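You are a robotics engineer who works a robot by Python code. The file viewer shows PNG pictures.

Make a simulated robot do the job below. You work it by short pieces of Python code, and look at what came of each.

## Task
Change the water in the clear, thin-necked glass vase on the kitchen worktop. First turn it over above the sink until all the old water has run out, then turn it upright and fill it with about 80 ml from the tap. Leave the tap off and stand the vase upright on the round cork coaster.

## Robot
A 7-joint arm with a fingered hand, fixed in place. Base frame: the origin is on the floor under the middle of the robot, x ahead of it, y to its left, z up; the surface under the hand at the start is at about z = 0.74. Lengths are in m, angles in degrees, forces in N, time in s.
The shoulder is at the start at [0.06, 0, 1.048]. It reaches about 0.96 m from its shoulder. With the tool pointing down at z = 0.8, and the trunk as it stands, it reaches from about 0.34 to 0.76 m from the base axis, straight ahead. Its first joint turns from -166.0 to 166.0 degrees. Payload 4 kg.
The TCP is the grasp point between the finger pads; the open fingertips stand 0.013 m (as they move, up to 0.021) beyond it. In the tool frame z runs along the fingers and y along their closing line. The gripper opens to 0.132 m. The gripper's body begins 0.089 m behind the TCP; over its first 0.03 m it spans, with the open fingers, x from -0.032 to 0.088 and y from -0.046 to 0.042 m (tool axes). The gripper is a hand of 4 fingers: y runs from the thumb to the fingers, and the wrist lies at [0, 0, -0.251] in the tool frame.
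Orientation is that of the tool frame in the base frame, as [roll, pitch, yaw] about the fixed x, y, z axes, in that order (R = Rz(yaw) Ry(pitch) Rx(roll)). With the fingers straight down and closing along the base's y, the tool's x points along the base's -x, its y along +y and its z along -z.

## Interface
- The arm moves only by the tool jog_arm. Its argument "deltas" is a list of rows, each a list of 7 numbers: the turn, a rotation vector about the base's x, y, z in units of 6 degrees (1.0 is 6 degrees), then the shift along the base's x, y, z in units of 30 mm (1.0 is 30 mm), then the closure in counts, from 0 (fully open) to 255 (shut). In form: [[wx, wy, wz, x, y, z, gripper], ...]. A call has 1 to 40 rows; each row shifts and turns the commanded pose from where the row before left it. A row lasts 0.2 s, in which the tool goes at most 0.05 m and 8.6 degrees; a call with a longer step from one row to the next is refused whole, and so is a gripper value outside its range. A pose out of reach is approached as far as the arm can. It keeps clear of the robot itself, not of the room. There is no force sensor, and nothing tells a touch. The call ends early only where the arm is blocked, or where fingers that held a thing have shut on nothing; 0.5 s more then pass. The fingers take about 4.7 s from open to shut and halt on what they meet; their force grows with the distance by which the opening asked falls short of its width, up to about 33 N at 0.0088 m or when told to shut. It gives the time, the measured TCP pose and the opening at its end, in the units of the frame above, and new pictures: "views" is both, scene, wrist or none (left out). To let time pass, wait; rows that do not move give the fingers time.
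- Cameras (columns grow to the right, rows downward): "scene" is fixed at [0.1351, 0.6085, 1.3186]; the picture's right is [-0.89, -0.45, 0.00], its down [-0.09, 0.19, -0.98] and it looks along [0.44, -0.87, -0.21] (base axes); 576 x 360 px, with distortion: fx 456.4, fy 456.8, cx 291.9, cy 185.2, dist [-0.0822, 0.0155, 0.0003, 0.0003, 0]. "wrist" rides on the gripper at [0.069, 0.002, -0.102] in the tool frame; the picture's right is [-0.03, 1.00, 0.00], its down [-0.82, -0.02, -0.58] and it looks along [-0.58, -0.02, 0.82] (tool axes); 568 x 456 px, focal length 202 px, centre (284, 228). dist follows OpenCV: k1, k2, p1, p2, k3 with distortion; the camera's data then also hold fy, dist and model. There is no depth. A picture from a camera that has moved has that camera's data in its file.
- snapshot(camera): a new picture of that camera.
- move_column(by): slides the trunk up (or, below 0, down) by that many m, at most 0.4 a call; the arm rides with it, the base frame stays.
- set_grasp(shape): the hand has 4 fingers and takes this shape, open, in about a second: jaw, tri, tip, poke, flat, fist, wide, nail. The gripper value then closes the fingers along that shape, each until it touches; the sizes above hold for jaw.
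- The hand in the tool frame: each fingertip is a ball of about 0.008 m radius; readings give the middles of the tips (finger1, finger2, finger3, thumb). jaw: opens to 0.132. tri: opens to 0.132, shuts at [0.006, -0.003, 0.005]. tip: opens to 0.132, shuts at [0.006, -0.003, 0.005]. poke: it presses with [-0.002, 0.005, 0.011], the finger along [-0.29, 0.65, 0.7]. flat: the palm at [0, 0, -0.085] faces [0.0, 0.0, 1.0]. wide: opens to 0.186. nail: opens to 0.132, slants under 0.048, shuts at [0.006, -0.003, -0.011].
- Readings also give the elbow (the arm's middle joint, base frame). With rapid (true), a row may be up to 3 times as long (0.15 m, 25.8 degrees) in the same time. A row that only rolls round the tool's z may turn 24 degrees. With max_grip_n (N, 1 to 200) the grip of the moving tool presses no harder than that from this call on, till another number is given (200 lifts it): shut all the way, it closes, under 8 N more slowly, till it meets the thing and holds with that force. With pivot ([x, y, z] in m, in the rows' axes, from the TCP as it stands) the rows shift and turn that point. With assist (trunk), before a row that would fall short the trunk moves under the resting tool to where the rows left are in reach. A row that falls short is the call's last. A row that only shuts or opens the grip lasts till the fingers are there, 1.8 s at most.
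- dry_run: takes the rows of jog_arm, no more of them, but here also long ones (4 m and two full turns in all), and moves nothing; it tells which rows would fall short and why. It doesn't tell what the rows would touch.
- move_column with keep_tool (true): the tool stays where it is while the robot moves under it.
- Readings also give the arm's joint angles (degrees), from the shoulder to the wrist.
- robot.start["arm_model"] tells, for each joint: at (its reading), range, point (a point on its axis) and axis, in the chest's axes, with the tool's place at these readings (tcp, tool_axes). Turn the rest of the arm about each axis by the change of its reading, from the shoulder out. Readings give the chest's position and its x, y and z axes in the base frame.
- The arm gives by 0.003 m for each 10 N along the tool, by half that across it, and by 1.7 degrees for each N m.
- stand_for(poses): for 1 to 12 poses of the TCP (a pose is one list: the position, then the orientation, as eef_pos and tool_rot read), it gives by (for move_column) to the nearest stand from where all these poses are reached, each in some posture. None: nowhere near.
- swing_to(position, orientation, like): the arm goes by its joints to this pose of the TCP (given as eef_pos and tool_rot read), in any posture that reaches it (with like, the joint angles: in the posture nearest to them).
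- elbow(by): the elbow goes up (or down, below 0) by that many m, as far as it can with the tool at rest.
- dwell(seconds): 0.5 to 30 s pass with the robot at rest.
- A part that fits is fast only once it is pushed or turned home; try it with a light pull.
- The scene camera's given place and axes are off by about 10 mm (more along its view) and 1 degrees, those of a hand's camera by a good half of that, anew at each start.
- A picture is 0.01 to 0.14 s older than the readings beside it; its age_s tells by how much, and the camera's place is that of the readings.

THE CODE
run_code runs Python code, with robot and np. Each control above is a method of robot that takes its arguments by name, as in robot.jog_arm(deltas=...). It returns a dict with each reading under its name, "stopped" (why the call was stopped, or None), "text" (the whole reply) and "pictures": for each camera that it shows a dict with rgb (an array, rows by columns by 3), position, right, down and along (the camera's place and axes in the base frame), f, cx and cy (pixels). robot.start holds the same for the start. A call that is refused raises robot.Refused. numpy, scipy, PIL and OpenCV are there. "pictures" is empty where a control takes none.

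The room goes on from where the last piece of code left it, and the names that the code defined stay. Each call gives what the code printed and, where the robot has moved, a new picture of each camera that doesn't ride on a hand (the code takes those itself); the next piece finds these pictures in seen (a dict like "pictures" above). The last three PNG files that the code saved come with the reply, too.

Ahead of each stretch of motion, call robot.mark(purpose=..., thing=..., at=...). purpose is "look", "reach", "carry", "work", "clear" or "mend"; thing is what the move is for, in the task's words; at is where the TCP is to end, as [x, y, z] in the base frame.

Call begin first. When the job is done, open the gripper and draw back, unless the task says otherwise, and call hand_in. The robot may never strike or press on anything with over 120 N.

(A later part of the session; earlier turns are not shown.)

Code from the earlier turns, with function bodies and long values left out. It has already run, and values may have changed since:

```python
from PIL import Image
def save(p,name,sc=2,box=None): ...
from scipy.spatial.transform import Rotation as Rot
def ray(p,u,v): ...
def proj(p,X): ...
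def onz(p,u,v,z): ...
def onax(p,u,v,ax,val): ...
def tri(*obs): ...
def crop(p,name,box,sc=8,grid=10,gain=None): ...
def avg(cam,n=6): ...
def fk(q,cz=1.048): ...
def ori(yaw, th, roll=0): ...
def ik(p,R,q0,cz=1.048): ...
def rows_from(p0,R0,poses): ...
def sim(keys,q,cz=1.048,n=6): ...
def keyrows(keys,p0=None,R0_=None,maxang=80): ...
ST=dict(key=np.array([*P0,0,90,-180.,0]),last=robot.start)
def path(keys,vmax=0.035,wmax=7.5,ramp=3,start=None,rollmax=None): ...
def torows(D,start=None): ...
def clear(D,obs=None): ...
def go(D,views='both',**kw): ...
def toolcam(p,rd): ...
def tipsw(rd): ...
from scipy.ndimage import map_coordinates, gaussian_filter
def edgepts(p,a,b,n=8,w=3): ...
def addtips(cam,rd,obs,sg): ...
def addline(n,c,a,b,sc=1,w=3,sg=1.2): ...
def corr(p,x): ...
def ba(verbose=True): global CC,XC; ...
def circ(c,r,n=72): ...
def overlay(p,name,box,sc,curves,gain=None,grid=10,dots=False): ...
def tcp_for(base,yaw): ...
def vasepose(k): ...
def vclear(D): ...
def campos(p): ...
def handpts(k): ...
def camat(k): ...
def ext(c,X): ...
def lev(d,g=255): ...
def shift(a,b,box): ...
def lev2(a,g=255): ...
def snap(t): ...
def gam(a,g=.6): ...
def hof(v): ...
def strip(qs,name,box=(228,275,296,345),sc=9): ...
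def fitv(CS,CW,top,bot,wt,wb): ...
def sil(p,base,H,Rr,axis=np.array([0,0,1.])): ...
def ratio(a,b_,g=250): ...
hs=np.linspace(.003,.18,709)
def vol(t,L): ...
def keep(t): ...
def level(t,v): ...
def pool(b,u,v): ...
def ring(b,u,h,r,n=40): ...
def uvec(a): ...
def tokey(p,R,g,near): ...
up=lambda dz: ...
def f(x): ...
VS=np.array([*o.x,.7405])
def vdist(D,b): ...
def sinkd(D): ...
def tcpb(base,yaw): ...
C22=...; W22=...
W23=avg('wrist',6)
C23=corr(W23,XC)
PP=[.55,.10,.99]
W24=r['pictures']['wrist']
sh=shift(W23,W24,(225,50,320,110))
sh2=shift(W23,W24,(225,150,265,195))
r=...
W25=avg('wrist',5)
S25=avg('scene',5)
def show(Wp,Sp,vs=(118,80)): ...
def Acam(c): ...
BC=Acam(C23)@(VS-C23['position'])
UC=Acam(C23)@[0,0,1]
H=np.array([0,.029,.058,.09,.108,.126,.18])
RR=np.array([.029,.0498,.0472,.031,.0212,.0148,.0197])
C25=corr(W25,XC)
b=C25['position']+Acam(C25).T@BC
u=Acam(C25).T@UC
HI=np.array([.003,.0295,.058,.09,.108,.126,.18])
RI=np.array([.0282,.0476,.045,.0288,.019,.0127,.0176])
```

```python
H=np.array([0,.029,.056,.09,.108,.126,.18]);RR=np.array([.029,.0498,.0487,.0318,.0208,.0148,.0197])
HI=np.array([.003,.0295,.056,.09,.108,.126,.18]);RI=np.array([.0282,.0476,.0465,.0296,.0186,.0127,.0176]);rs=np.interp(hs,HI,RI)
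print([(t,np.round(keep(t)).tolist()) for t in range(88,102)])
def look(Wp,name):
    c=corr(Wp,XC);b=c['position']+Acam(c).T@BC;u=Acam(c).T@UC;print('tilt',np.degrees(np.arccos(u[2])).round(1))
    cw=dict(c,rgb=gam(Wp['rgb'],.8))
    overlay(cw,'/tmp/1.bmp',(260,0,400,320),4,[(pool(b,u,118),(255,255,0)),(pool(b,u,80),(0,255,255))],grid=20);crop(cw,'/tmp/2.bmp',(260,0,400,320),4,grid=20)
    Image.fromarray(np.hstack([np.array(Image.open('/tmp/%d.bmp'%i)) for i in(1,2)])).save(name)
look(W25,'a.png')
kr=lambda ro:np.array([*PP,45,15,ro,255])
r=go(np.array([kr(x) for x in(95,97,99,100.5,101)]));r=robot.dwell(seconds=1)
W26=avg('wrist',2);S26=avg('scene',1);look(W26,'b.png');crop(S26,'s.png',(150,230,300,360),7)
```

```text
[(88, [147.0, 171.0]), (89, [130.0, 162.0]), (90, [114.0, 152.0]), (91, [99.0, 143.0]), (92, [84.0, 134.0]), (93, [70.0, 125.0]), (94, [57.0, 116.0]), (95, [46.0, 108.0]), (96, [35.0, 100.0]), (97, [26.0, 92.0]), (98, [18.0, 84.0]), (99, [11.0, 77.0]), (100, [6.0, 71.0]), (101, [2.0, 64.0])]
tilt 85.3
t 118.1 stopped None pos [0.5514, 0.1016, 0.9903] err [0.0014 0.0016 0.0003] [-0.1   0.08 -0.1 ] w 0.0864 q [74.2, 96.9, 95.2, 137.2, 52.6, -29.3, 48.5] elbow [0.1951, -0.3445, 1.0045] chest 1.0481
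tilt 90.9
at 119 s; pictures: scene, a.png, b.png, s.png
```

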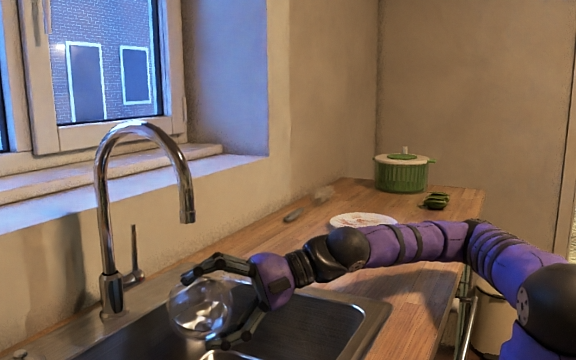

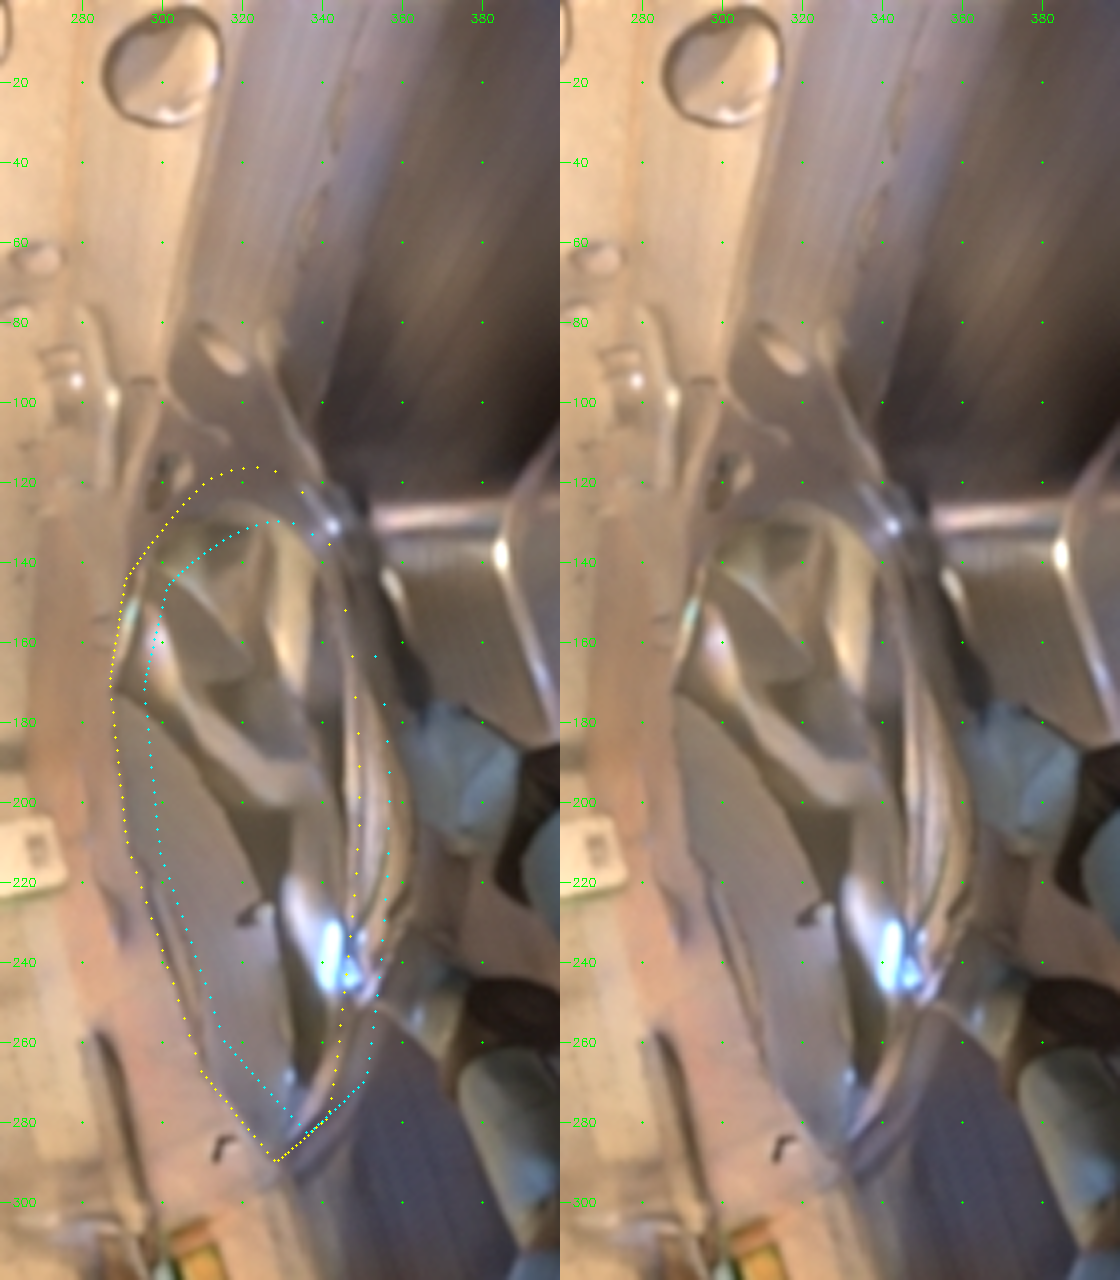

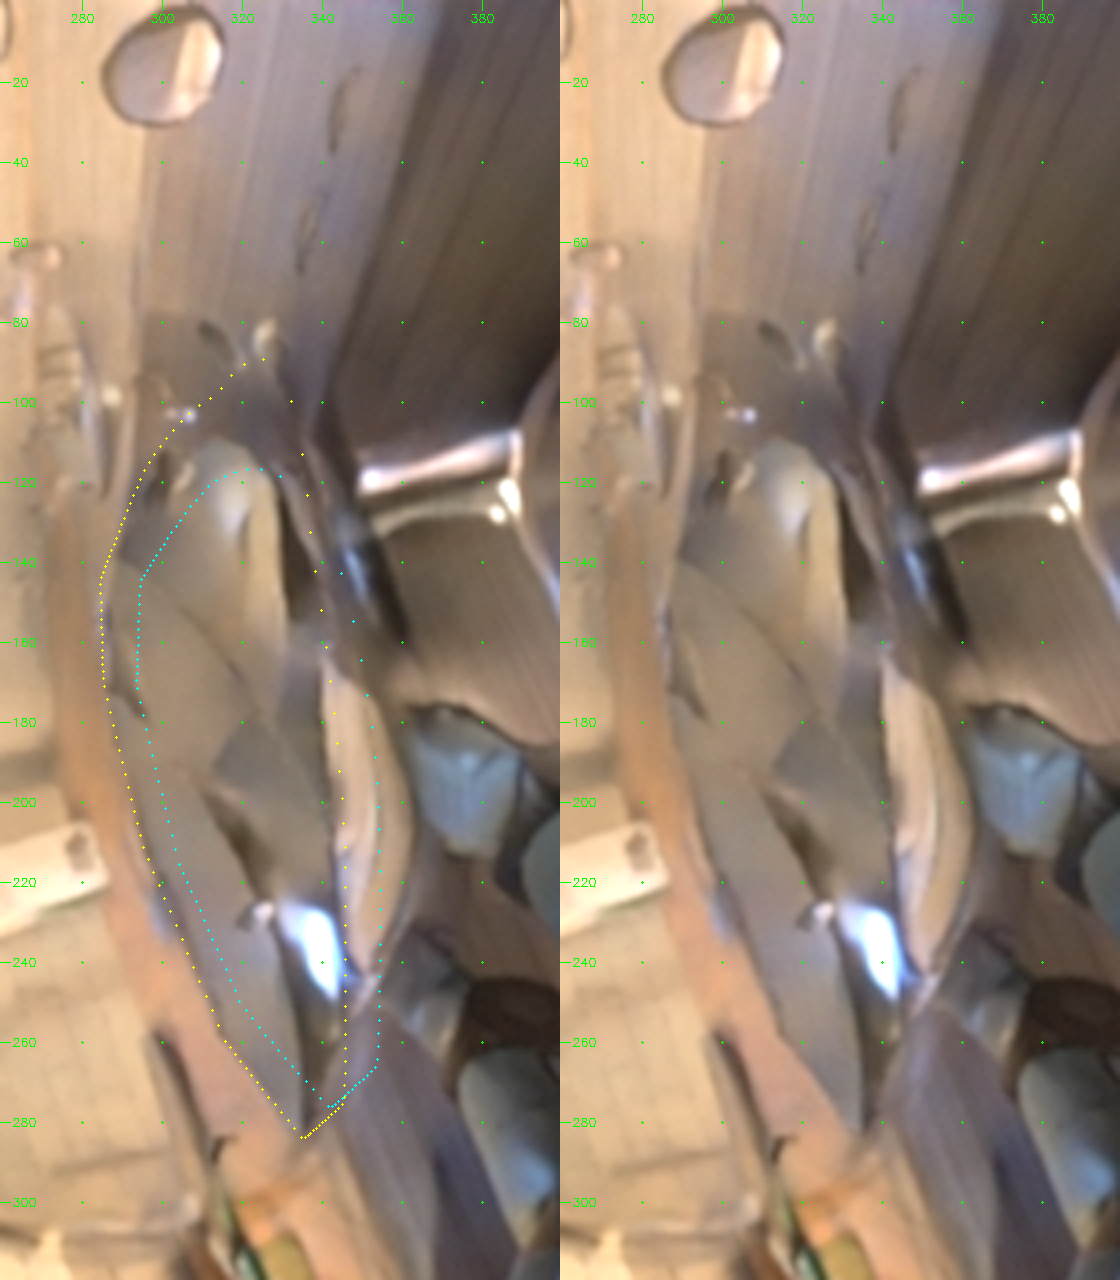

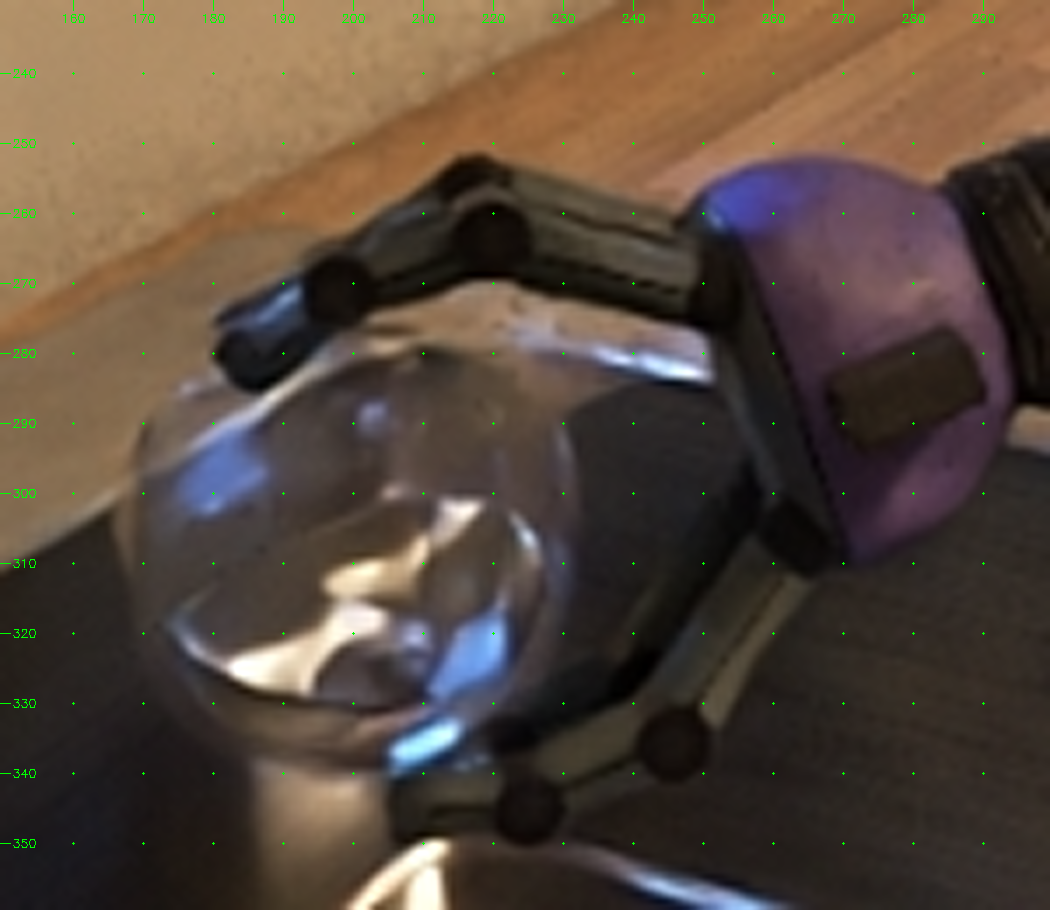

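```python
r=robot.elbow(by=.09);print(r['text'])
D=np.array([kr(x) for x in(102,104,106,107.5,108)]);txt=robot.dry_run(deltas=torows(np.vstack([D,kr(116)])))['text'];print(txt[:100])
Rm=Rot.from_euler('xyz',r['tool_rot'],degrees=True).as_matrix();print(Rot.from_matrix(Rm@ori(*ST['key'][3:6]).T).as_rotvec(degrees=True))
if txt.startswith('every') and r['elbow'][2]>1.05:
    r=go(D);r=robot.dwell(seconds=1)
W27=avg('wrist',2);S27=avg('scene',1);look(W27,'b.png');crop(S27,'s.png',(150,230,300,360),7);save(W27,'w.png',2)
```

```text
time_s: 120.3
eef_pos: [0.5506, 0.1027, 0.9915]
tool_rot: [-105.3, 10.6, -47.9]
grip_width: 0.0864
shape: jaw
fingertips: [[0.0185, 0.0504, 0.005], [-0.0182, 0.053, 0.0061], [-0.0187, -0.052, 0.0056], [0.0191, -0.0495, 0.0054]]
joint angles: [74.6, 83.4, 88.0, 137.2, 31.7, -19.0, 75.5]
elbow: [0.194, -0.3448, 1.0896]
trunk travel left (down, up): [-0.493, 0.097]
chest position: [0.0005, -0.0004, 1.0484]
chest axes: [[1.0, 0.0, -0.0003], [0.0, 1.0, 0.0], [0.0003, 0.0, 1.0]]
every row is in reach
fingertips at the last pose, as now bent (base frame): [[0.541, 0.099, 0.938],
[-0.0366  0.0096 -0.014 ]
t 121.8 stopped None pos [0.5504, 0.1028, 0.9914] err [0.0004 0.0028 0.0014] [ 0.16 -0.29  0.11] w 0.0864 q [74.7, 84.5, 88.6, 137.2, 34.1, -19.5, 79.5] elbow [0.1896, -0.3459, 1.0817] chest 1.0475
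tilt 96.6
at 123 s; pictures: scene, b.png, s.png, w.png
```

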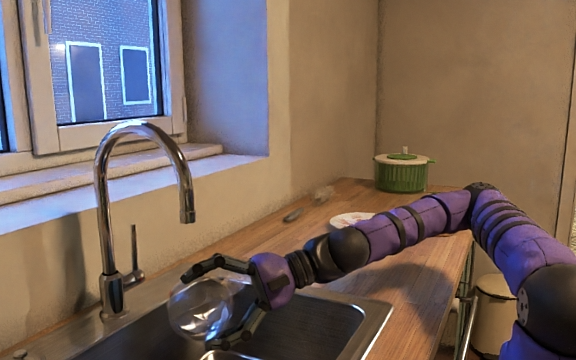

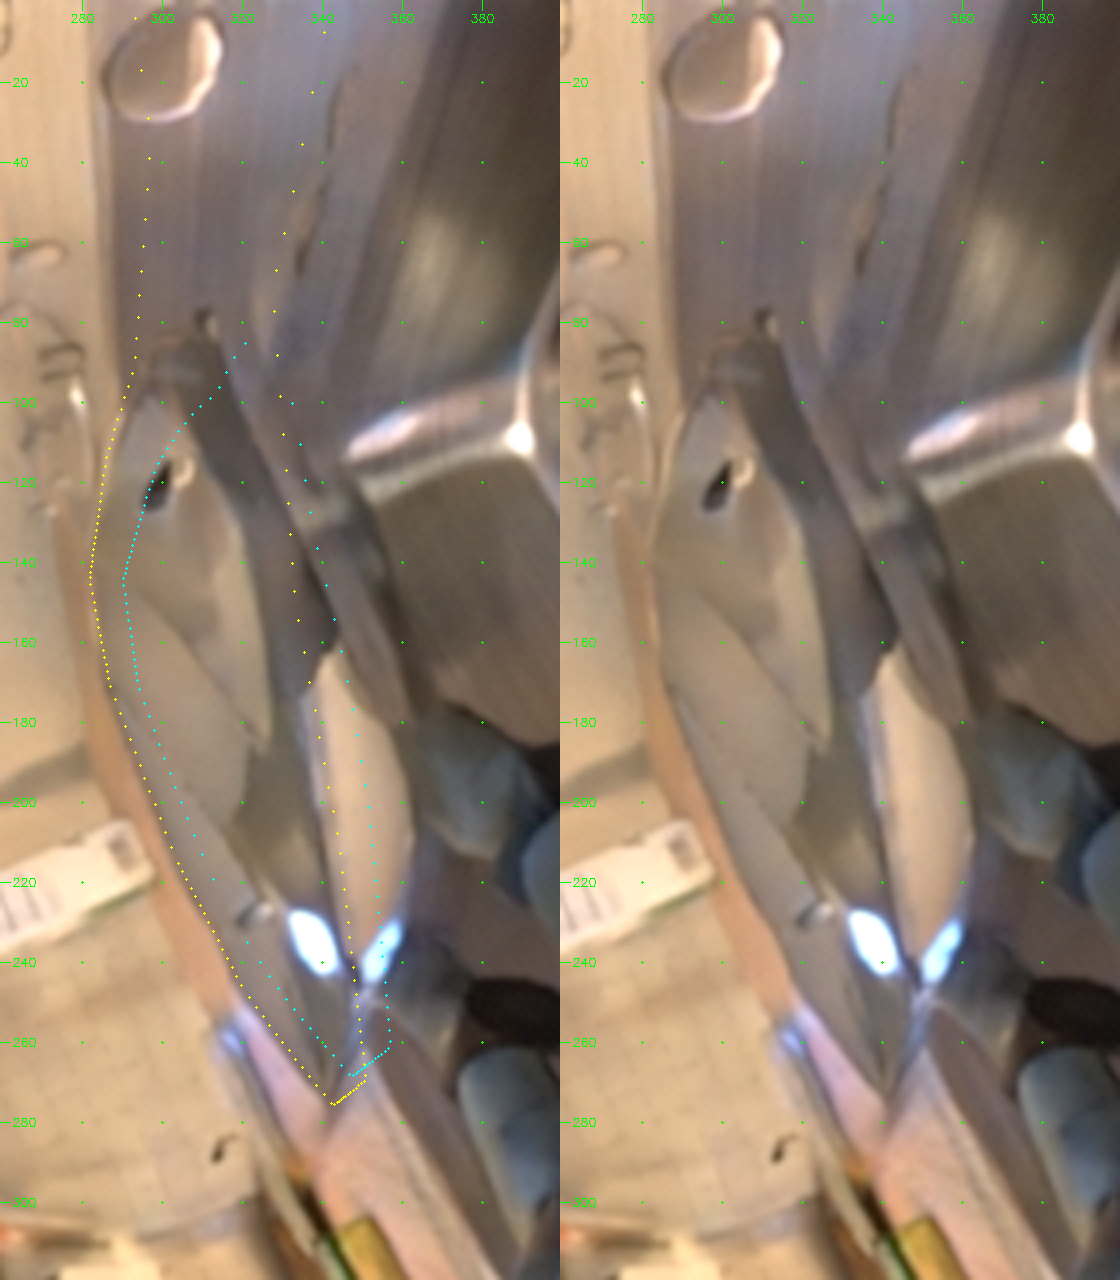

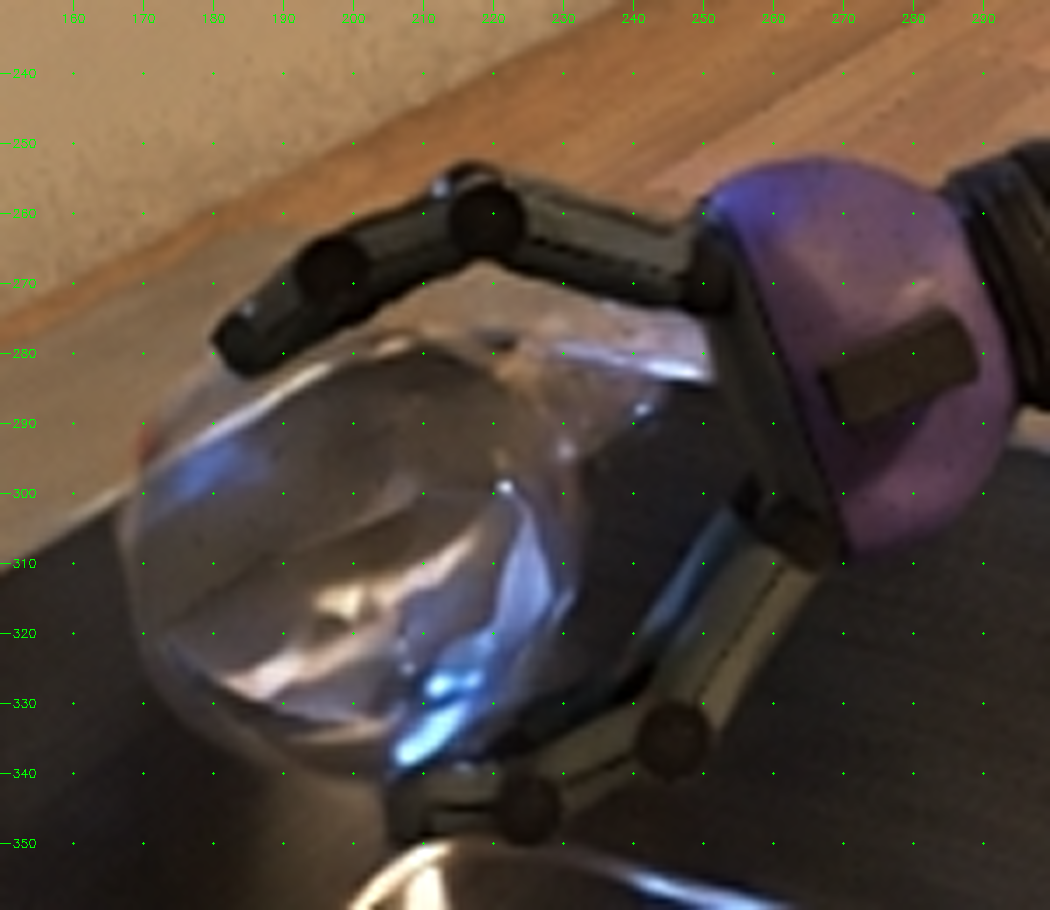

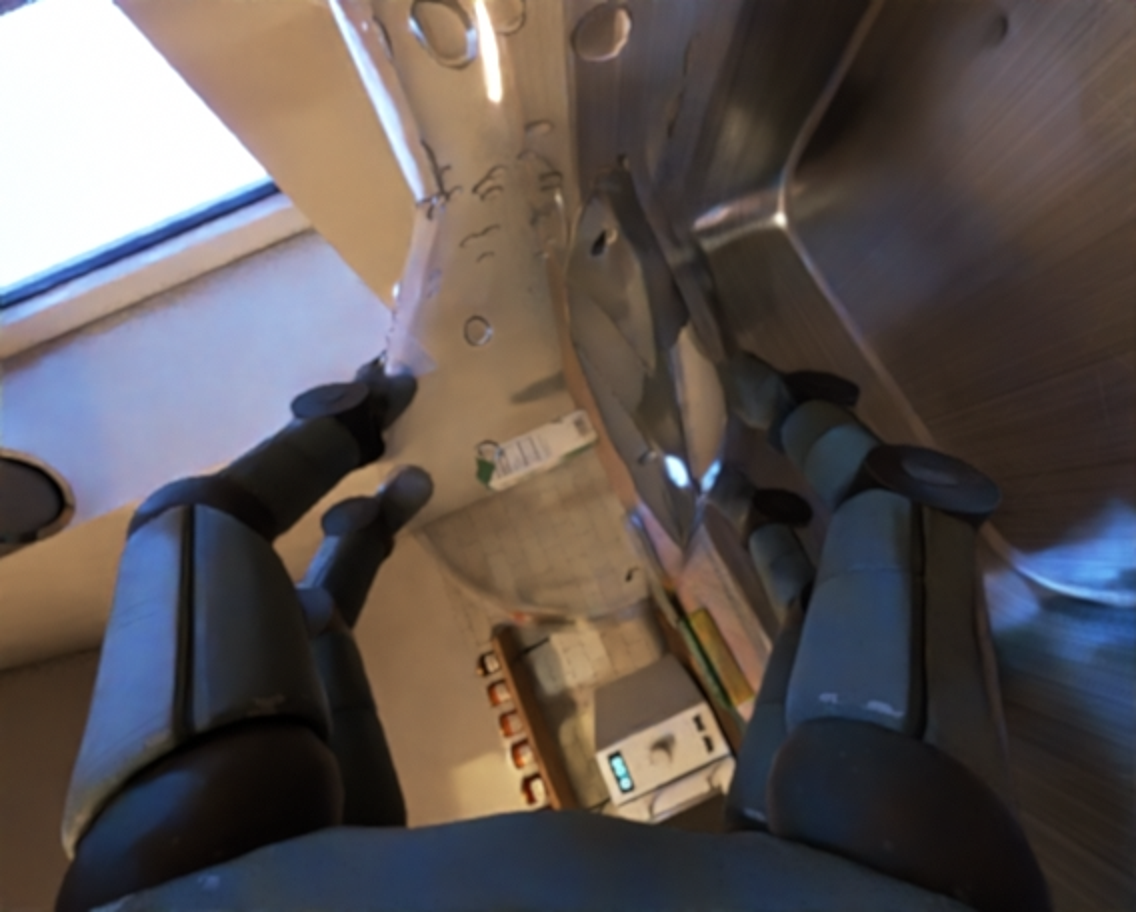

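```python
r=go(np.array([kr(x) for x in(109.3,110.8,112)]));r=robot.dwell(seconds=1)
W28=avg('wrist',1);S28=avg('scene',1);look(W28,'b.png');crop(gam(S28['rgb'],.8),'s.png',(150,230,300,360),7)
```

```text
t 127.9 stopped None pos [0.551, 0.1025, 0.9914] err [0.001  0.0025 0.0014] [-0.17 -0.28  0.03] w 0.0864 q [74.7, 85.2, 89.1, 137.3, 35.8, -20.4, 81.5] elbow [0.1953, -0.3456, 1.076] chest 1.0475
tilt 99.4
at 129 s; pictures: scene, b.png, s.png
```

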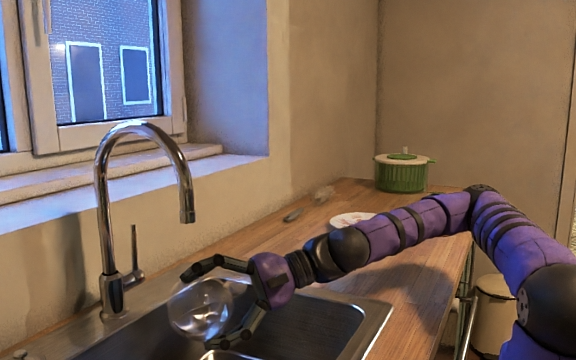

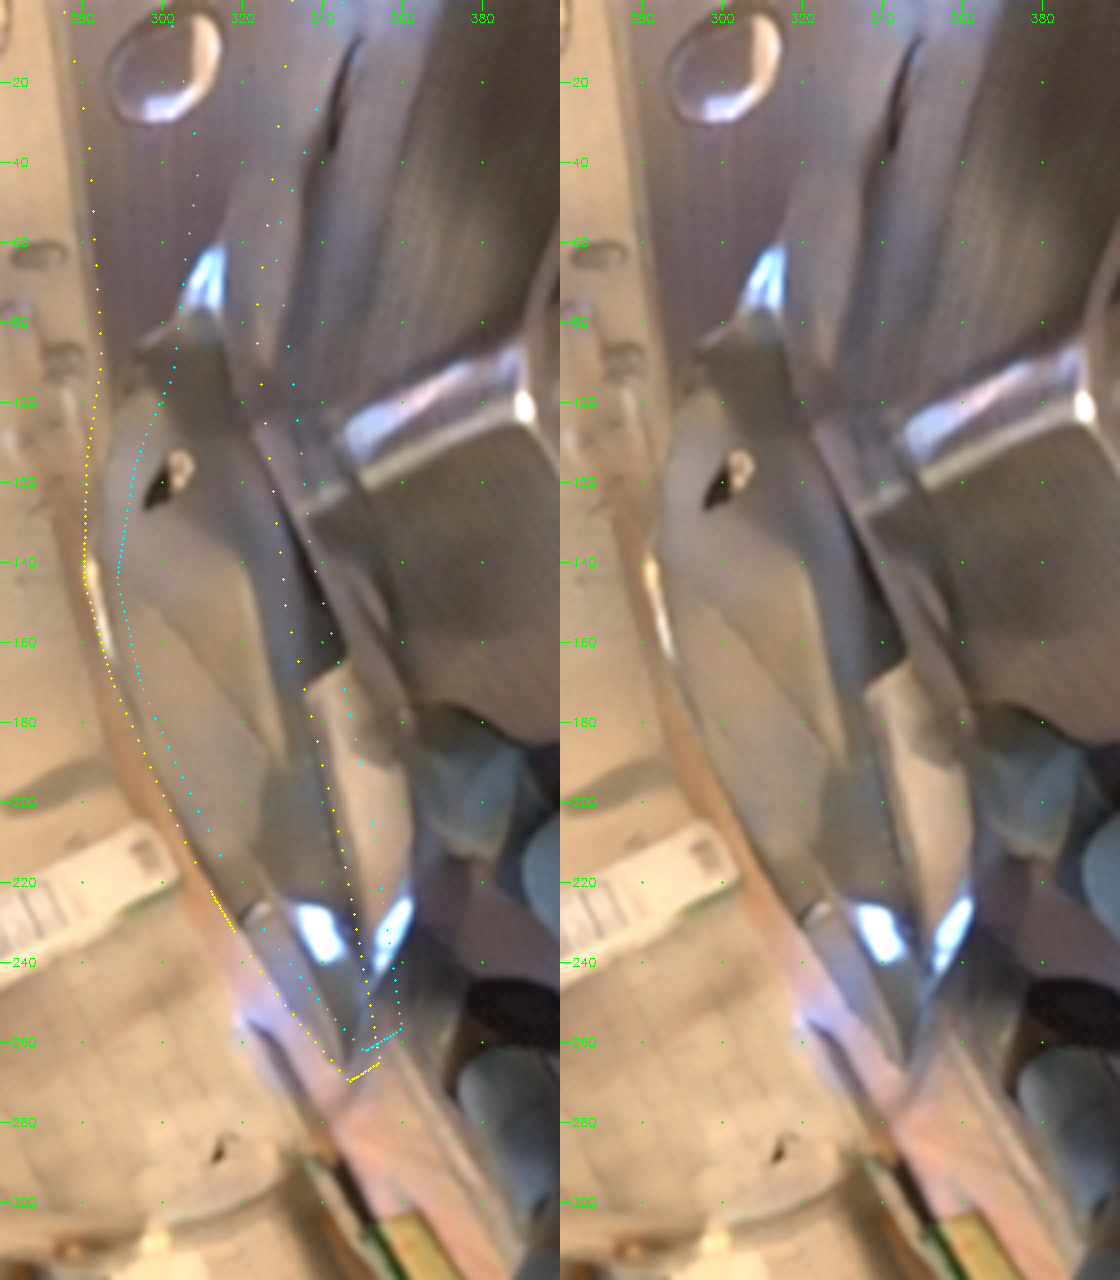

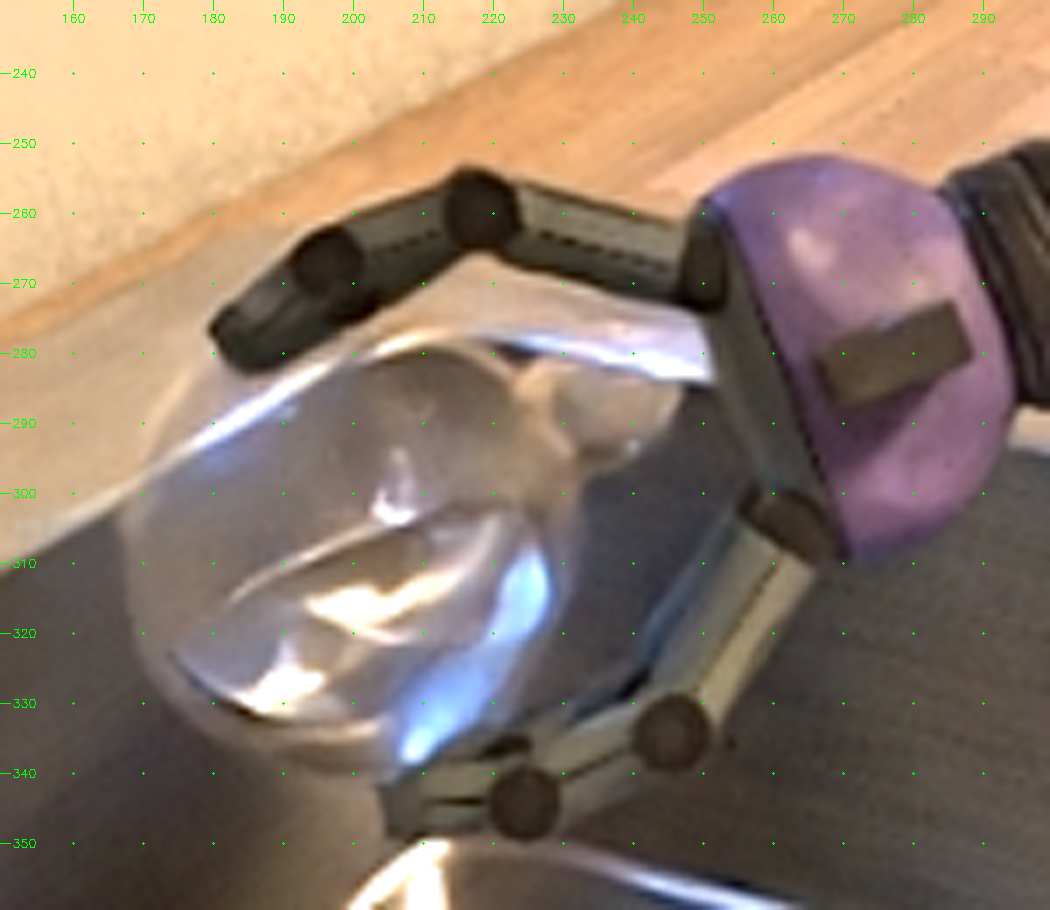

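```python
W29=avg('wrist',1);S29=avg('scene',1)
def est(Wp):
    c=corr(Wp,XC);b=c['position']+Acam(c).T@BC;u=Acam(c).T@UC;im=gaussian_filter(Wp['rgb'].astype(float),(1,.5,0));Vs=np.arange(50,150,2.);o=[]
    for v in Vs:
        P=pool(b,u,v);uv=proj(c,P);side=((P-b)@np.cross(u,[0,0,1]))*((c['position']-b)@np.cross(u,[0,0,1]))>0;hP=(P-b)@u
        row=[]
        for m in((~side)&(uv[:,1]>175)&(uv[:,1]<222),side&(hP>.004)&(uv[:,1]>178)&(uv[:,1]<222),(hP<.0035)&(uv[:,1]>232)&(uv[:,1]<262)):
            q=uv[m]
            if len(q)==0: row.append(0);continue
            g=np.stack([map_coordinates(im[...,k],[q[:,1],q[:,0]+1],order=1)-map_coordinates(im[...,k],[q[:,1],q[:,0]-1],order=1) for k in range(3)],1);row.append(g[:,0].mean())
        o.append(row)
    o=np.array(o)*[-1,1,-1];return np.degrees(np.arccos(u[2])).round(1),Vs[o.argmax(0)]
for W in(W25,W26,W27,W28,W29):print(est(W))
look(W29,'b.png');crop(gam(S29['rgb'],.8),'s.png',(150,230,300,360),7)
```

```text
(np.float64(85.3), array([120., 132., 118.]))
(np.float64(90.9), array([120., 126., 120.]))
(np.float64(96.6), array([130., 130., 126.]))
(np.float64(99.4), array([120., 104., 118.]))
(np.float64(99.4), array([108., 104., 118.]))
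tilt 99.4
at 133 s; pictures: b.png, s.png
```

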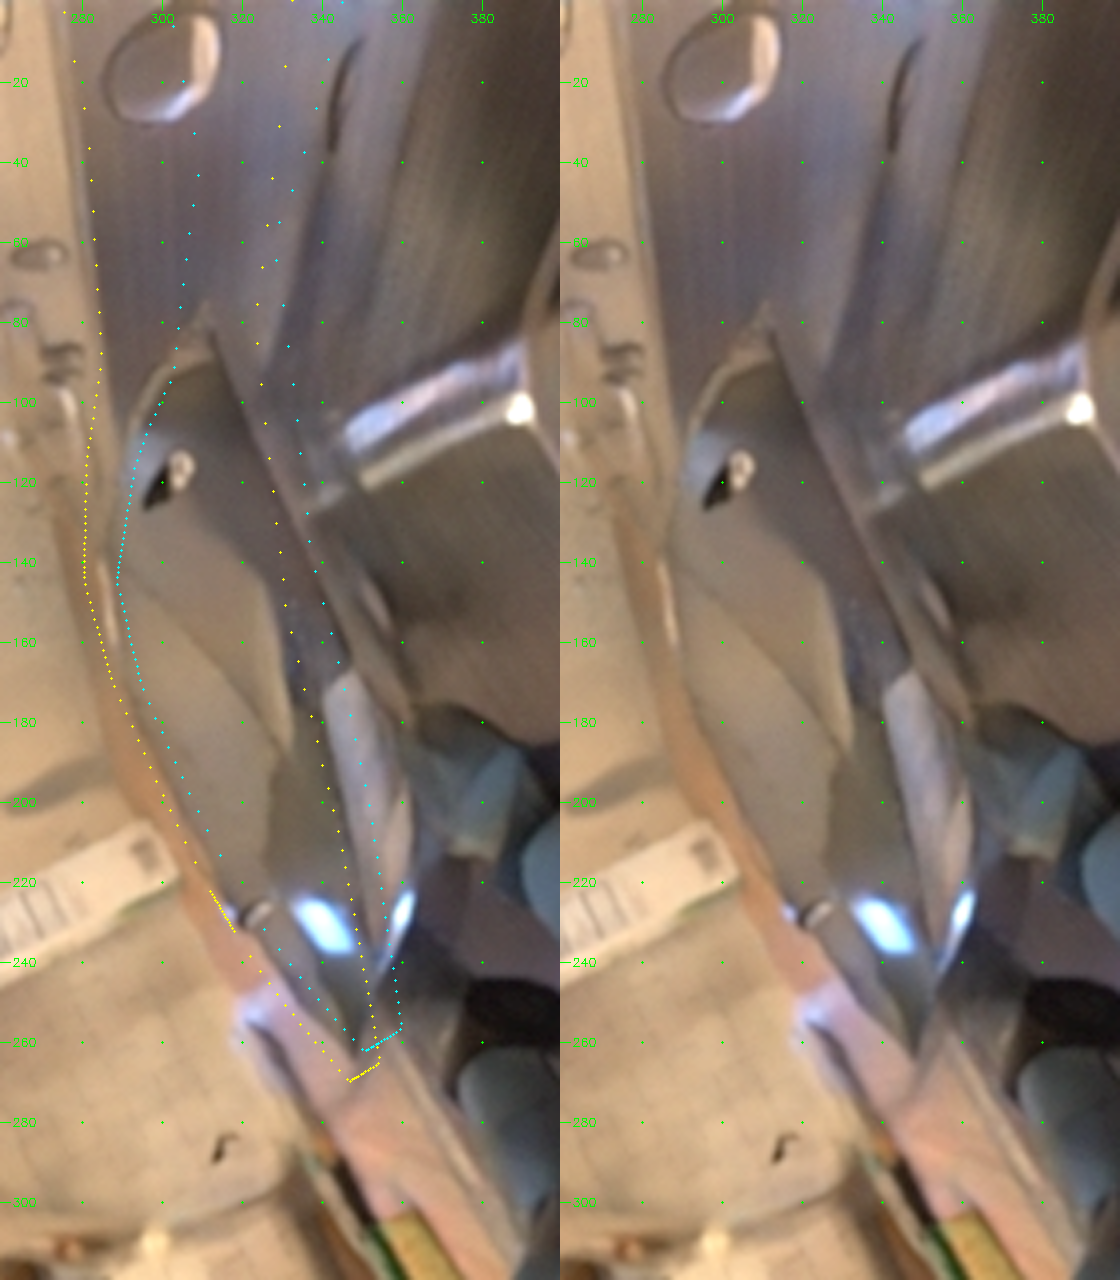

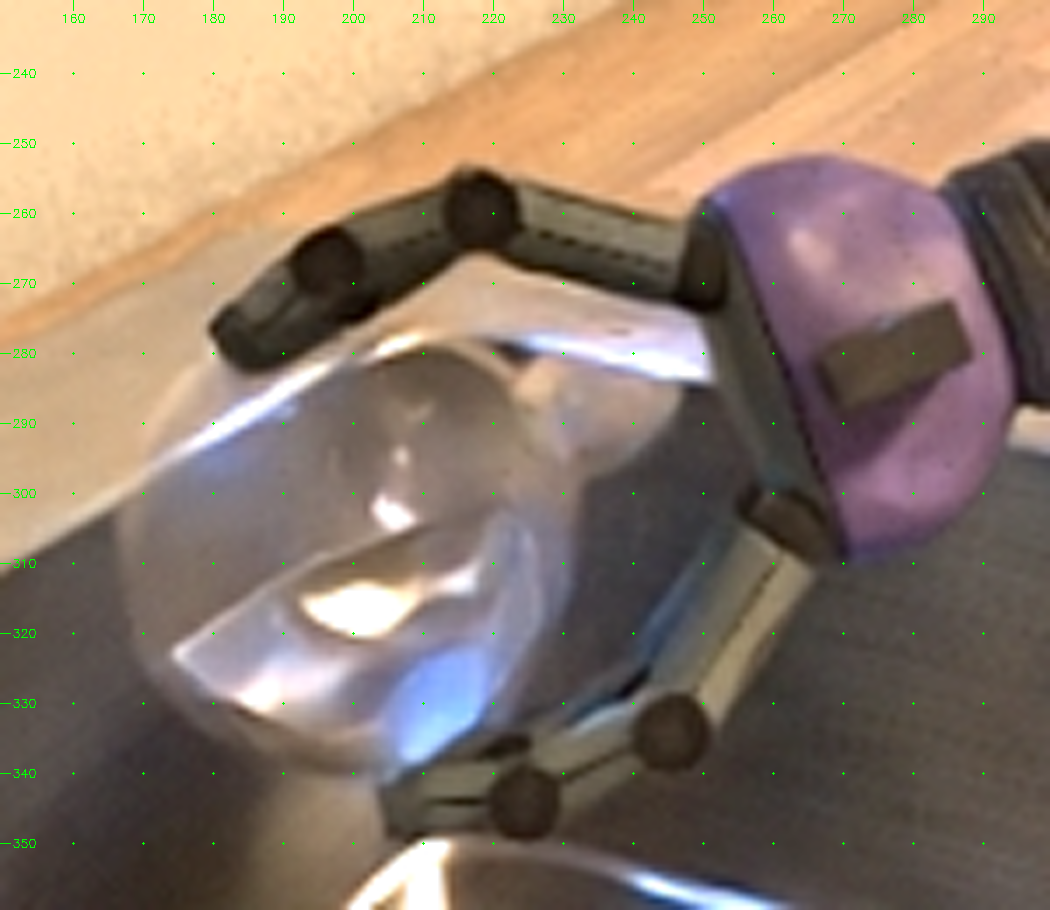

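```python
W30=avg('wrist',2);e=est(W30);print(e)
if e[1][0]>=102:
    r=go(np.array([kr(x) for x in(113,114,114.7)]));r=robot.dwell(seconds=3.5)
W31=avg('wrist',2);print(est(W31));look(W31,'b.png');look(W30,'a.png')
```

```text
(np.float64(99.4), array([102., 102., 118.]))
t 137.7 stopped None pos [0.5515, 0.1032, 0.9905] err [0.0015 0.0032 0.0005] [ 0.13 -0.17 -0.21] w 0.0864 q [74.6, 86.1, 89.6, 137.5, 36.8, -21.3, 83.0] elbow [0.1953, -0.3469, 1.0736] chest 1.0475
(np.float64(101.6), array([ 90.,  92., 146.]))
tilt 101.6
tilt 99.4
at 142 s; pictures: scene, b.png, a.png
```

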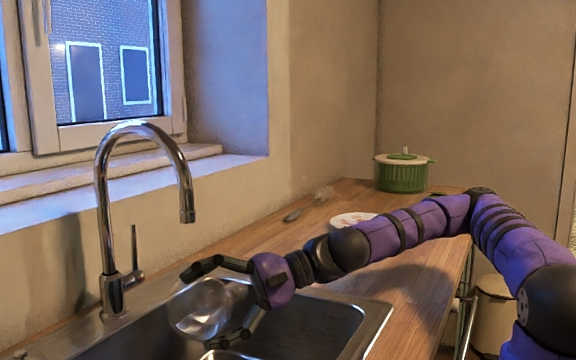

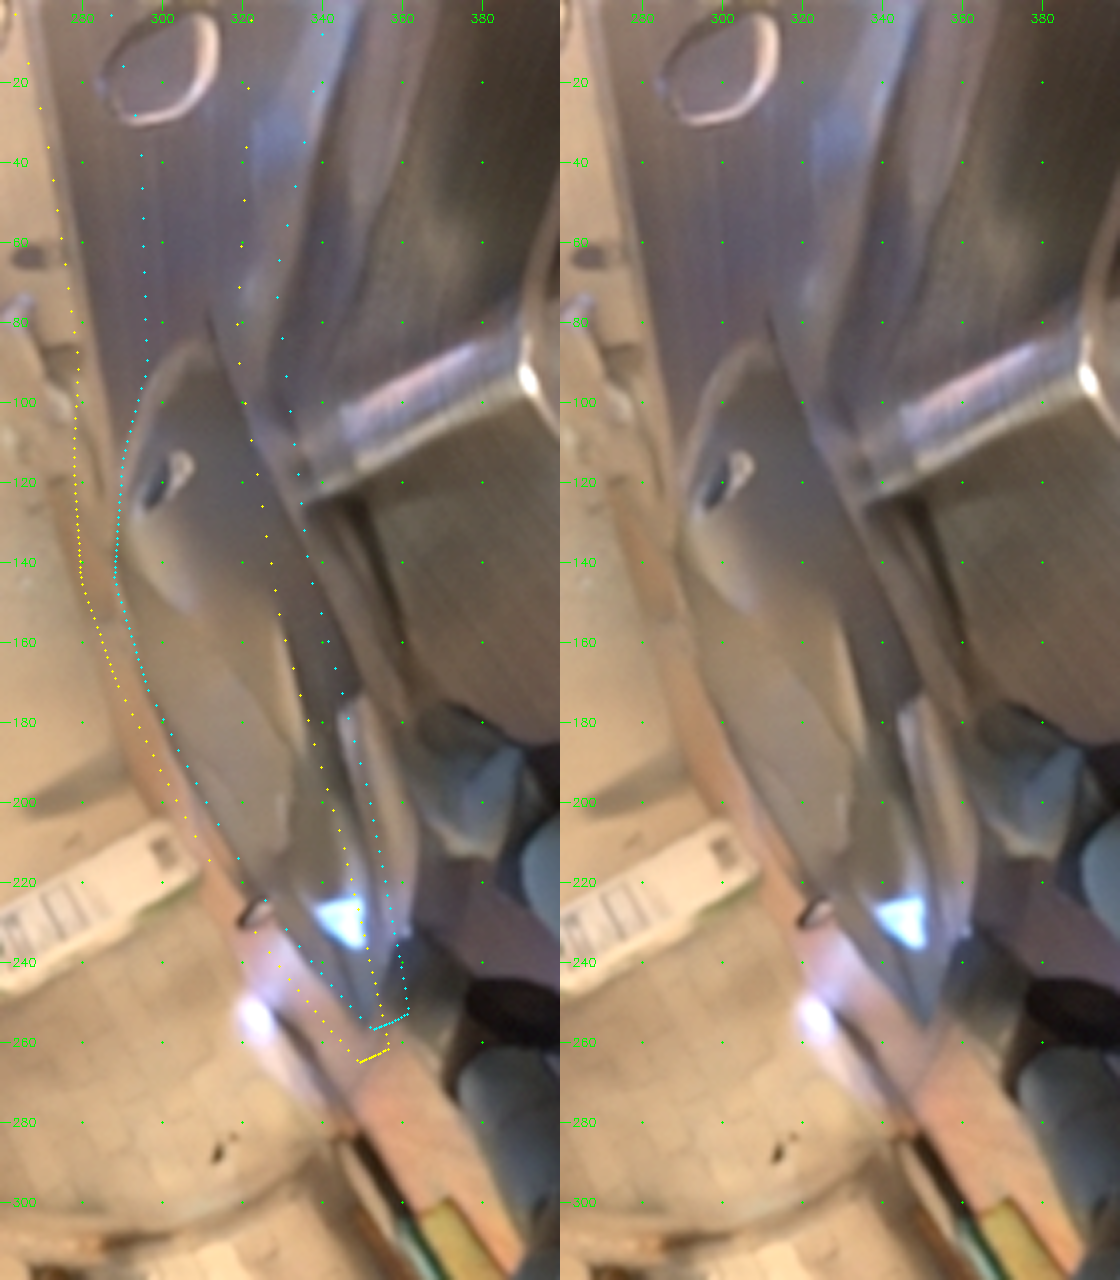

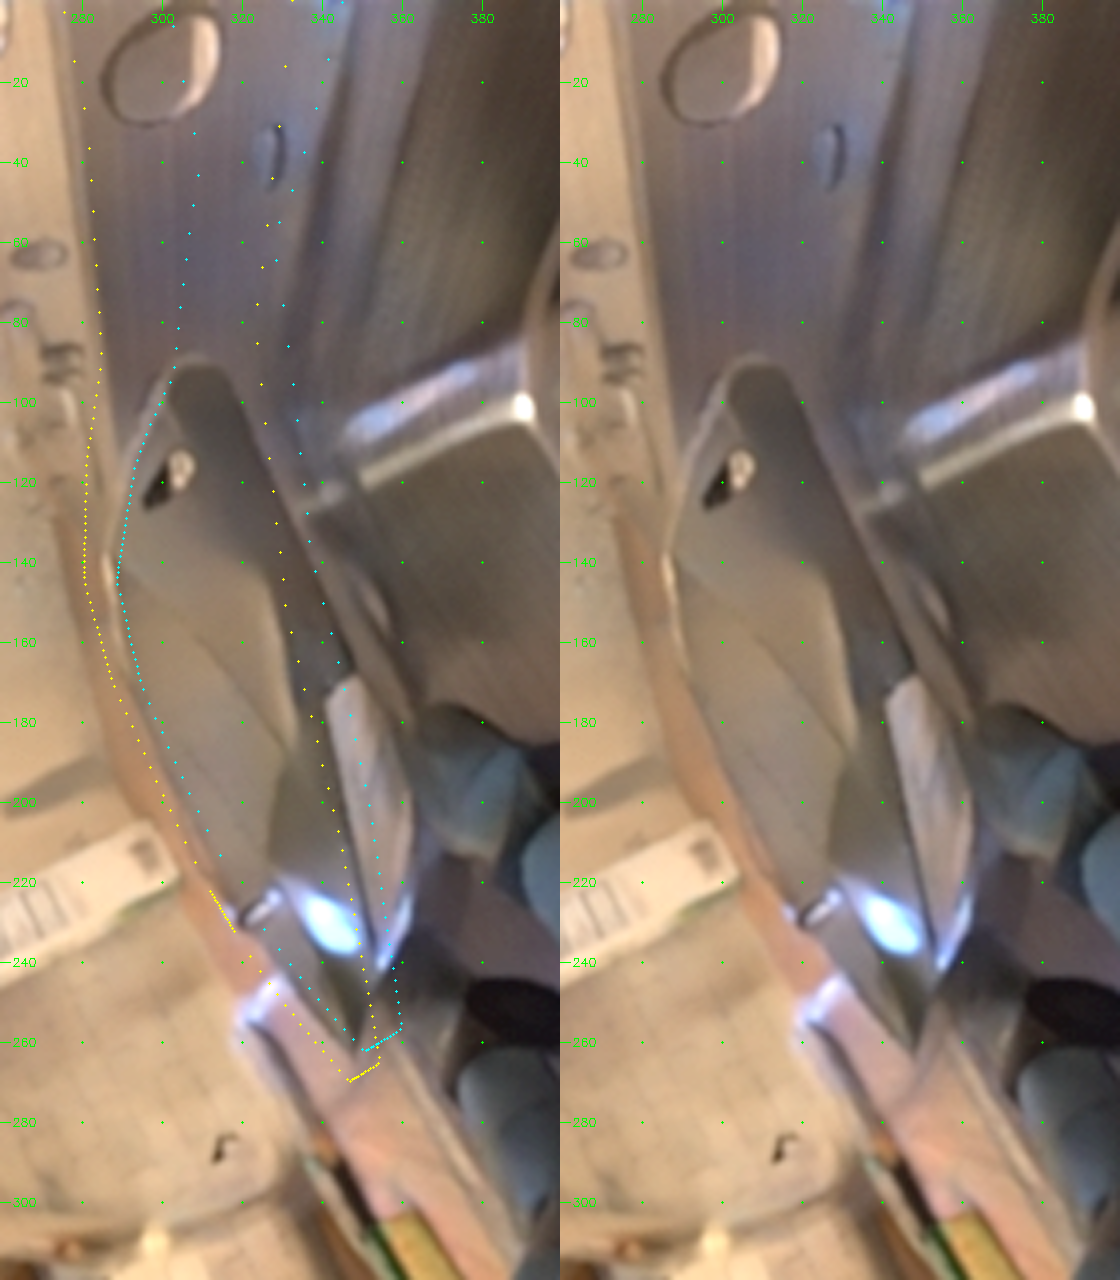

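```python
GM=tcpb([.5175,-.0177,.94],36)
D=path([[.535,.04,.988,42,22,60,255],[*GM,36,32,0,255]],vmax=.02,wmax=7.5,ramp=3)
print(len(D),clear(D).min(),vclear(D).min(),sinkd(D).min());txt=robot.dry_run(deltas=torows(D))['text'];print(txt[:80])
if txt.startswith('every') and vclear(D).min()>.03:
    robot.mark(purpose='carry',thing='glass vase: upright again',at=GM.tolist())
    r=go(D);print(r['fingertips'])
    S32=avg('scene',8);W32=avg('wrist',5)
    crop(S32,'a.png',(220,255,295,330),13,grid=5,gain=2);crop(W32,'c.png',(180,140,390,330),5,gain=2)
```

```text
19 0.07 0.074 0.098
every row is in reach
fingertips at the last pose, as now bent (base frame): [[0
t 149.4 stopped None pos [0.5179, -0.0187, 0.9858] err [0.0022 0.0003 0.0017] [ 0.16 -0.13  0.08] w 0.0866 q [91.0, 50.5, 83.2, 137.3, -5.8, -0.3, 31.4] elbow [0.0929, -0.2862, 1.28] chest 1.0475
[[0.0185, 0.0504, 0.005], [-0.0182, 0.053, 0.0061], [-0.0187, -0.052, 0.0056], [0.0191, -0.0495, 0.0054]]
at 150 s; pictures: scene, a.png, c.png
```

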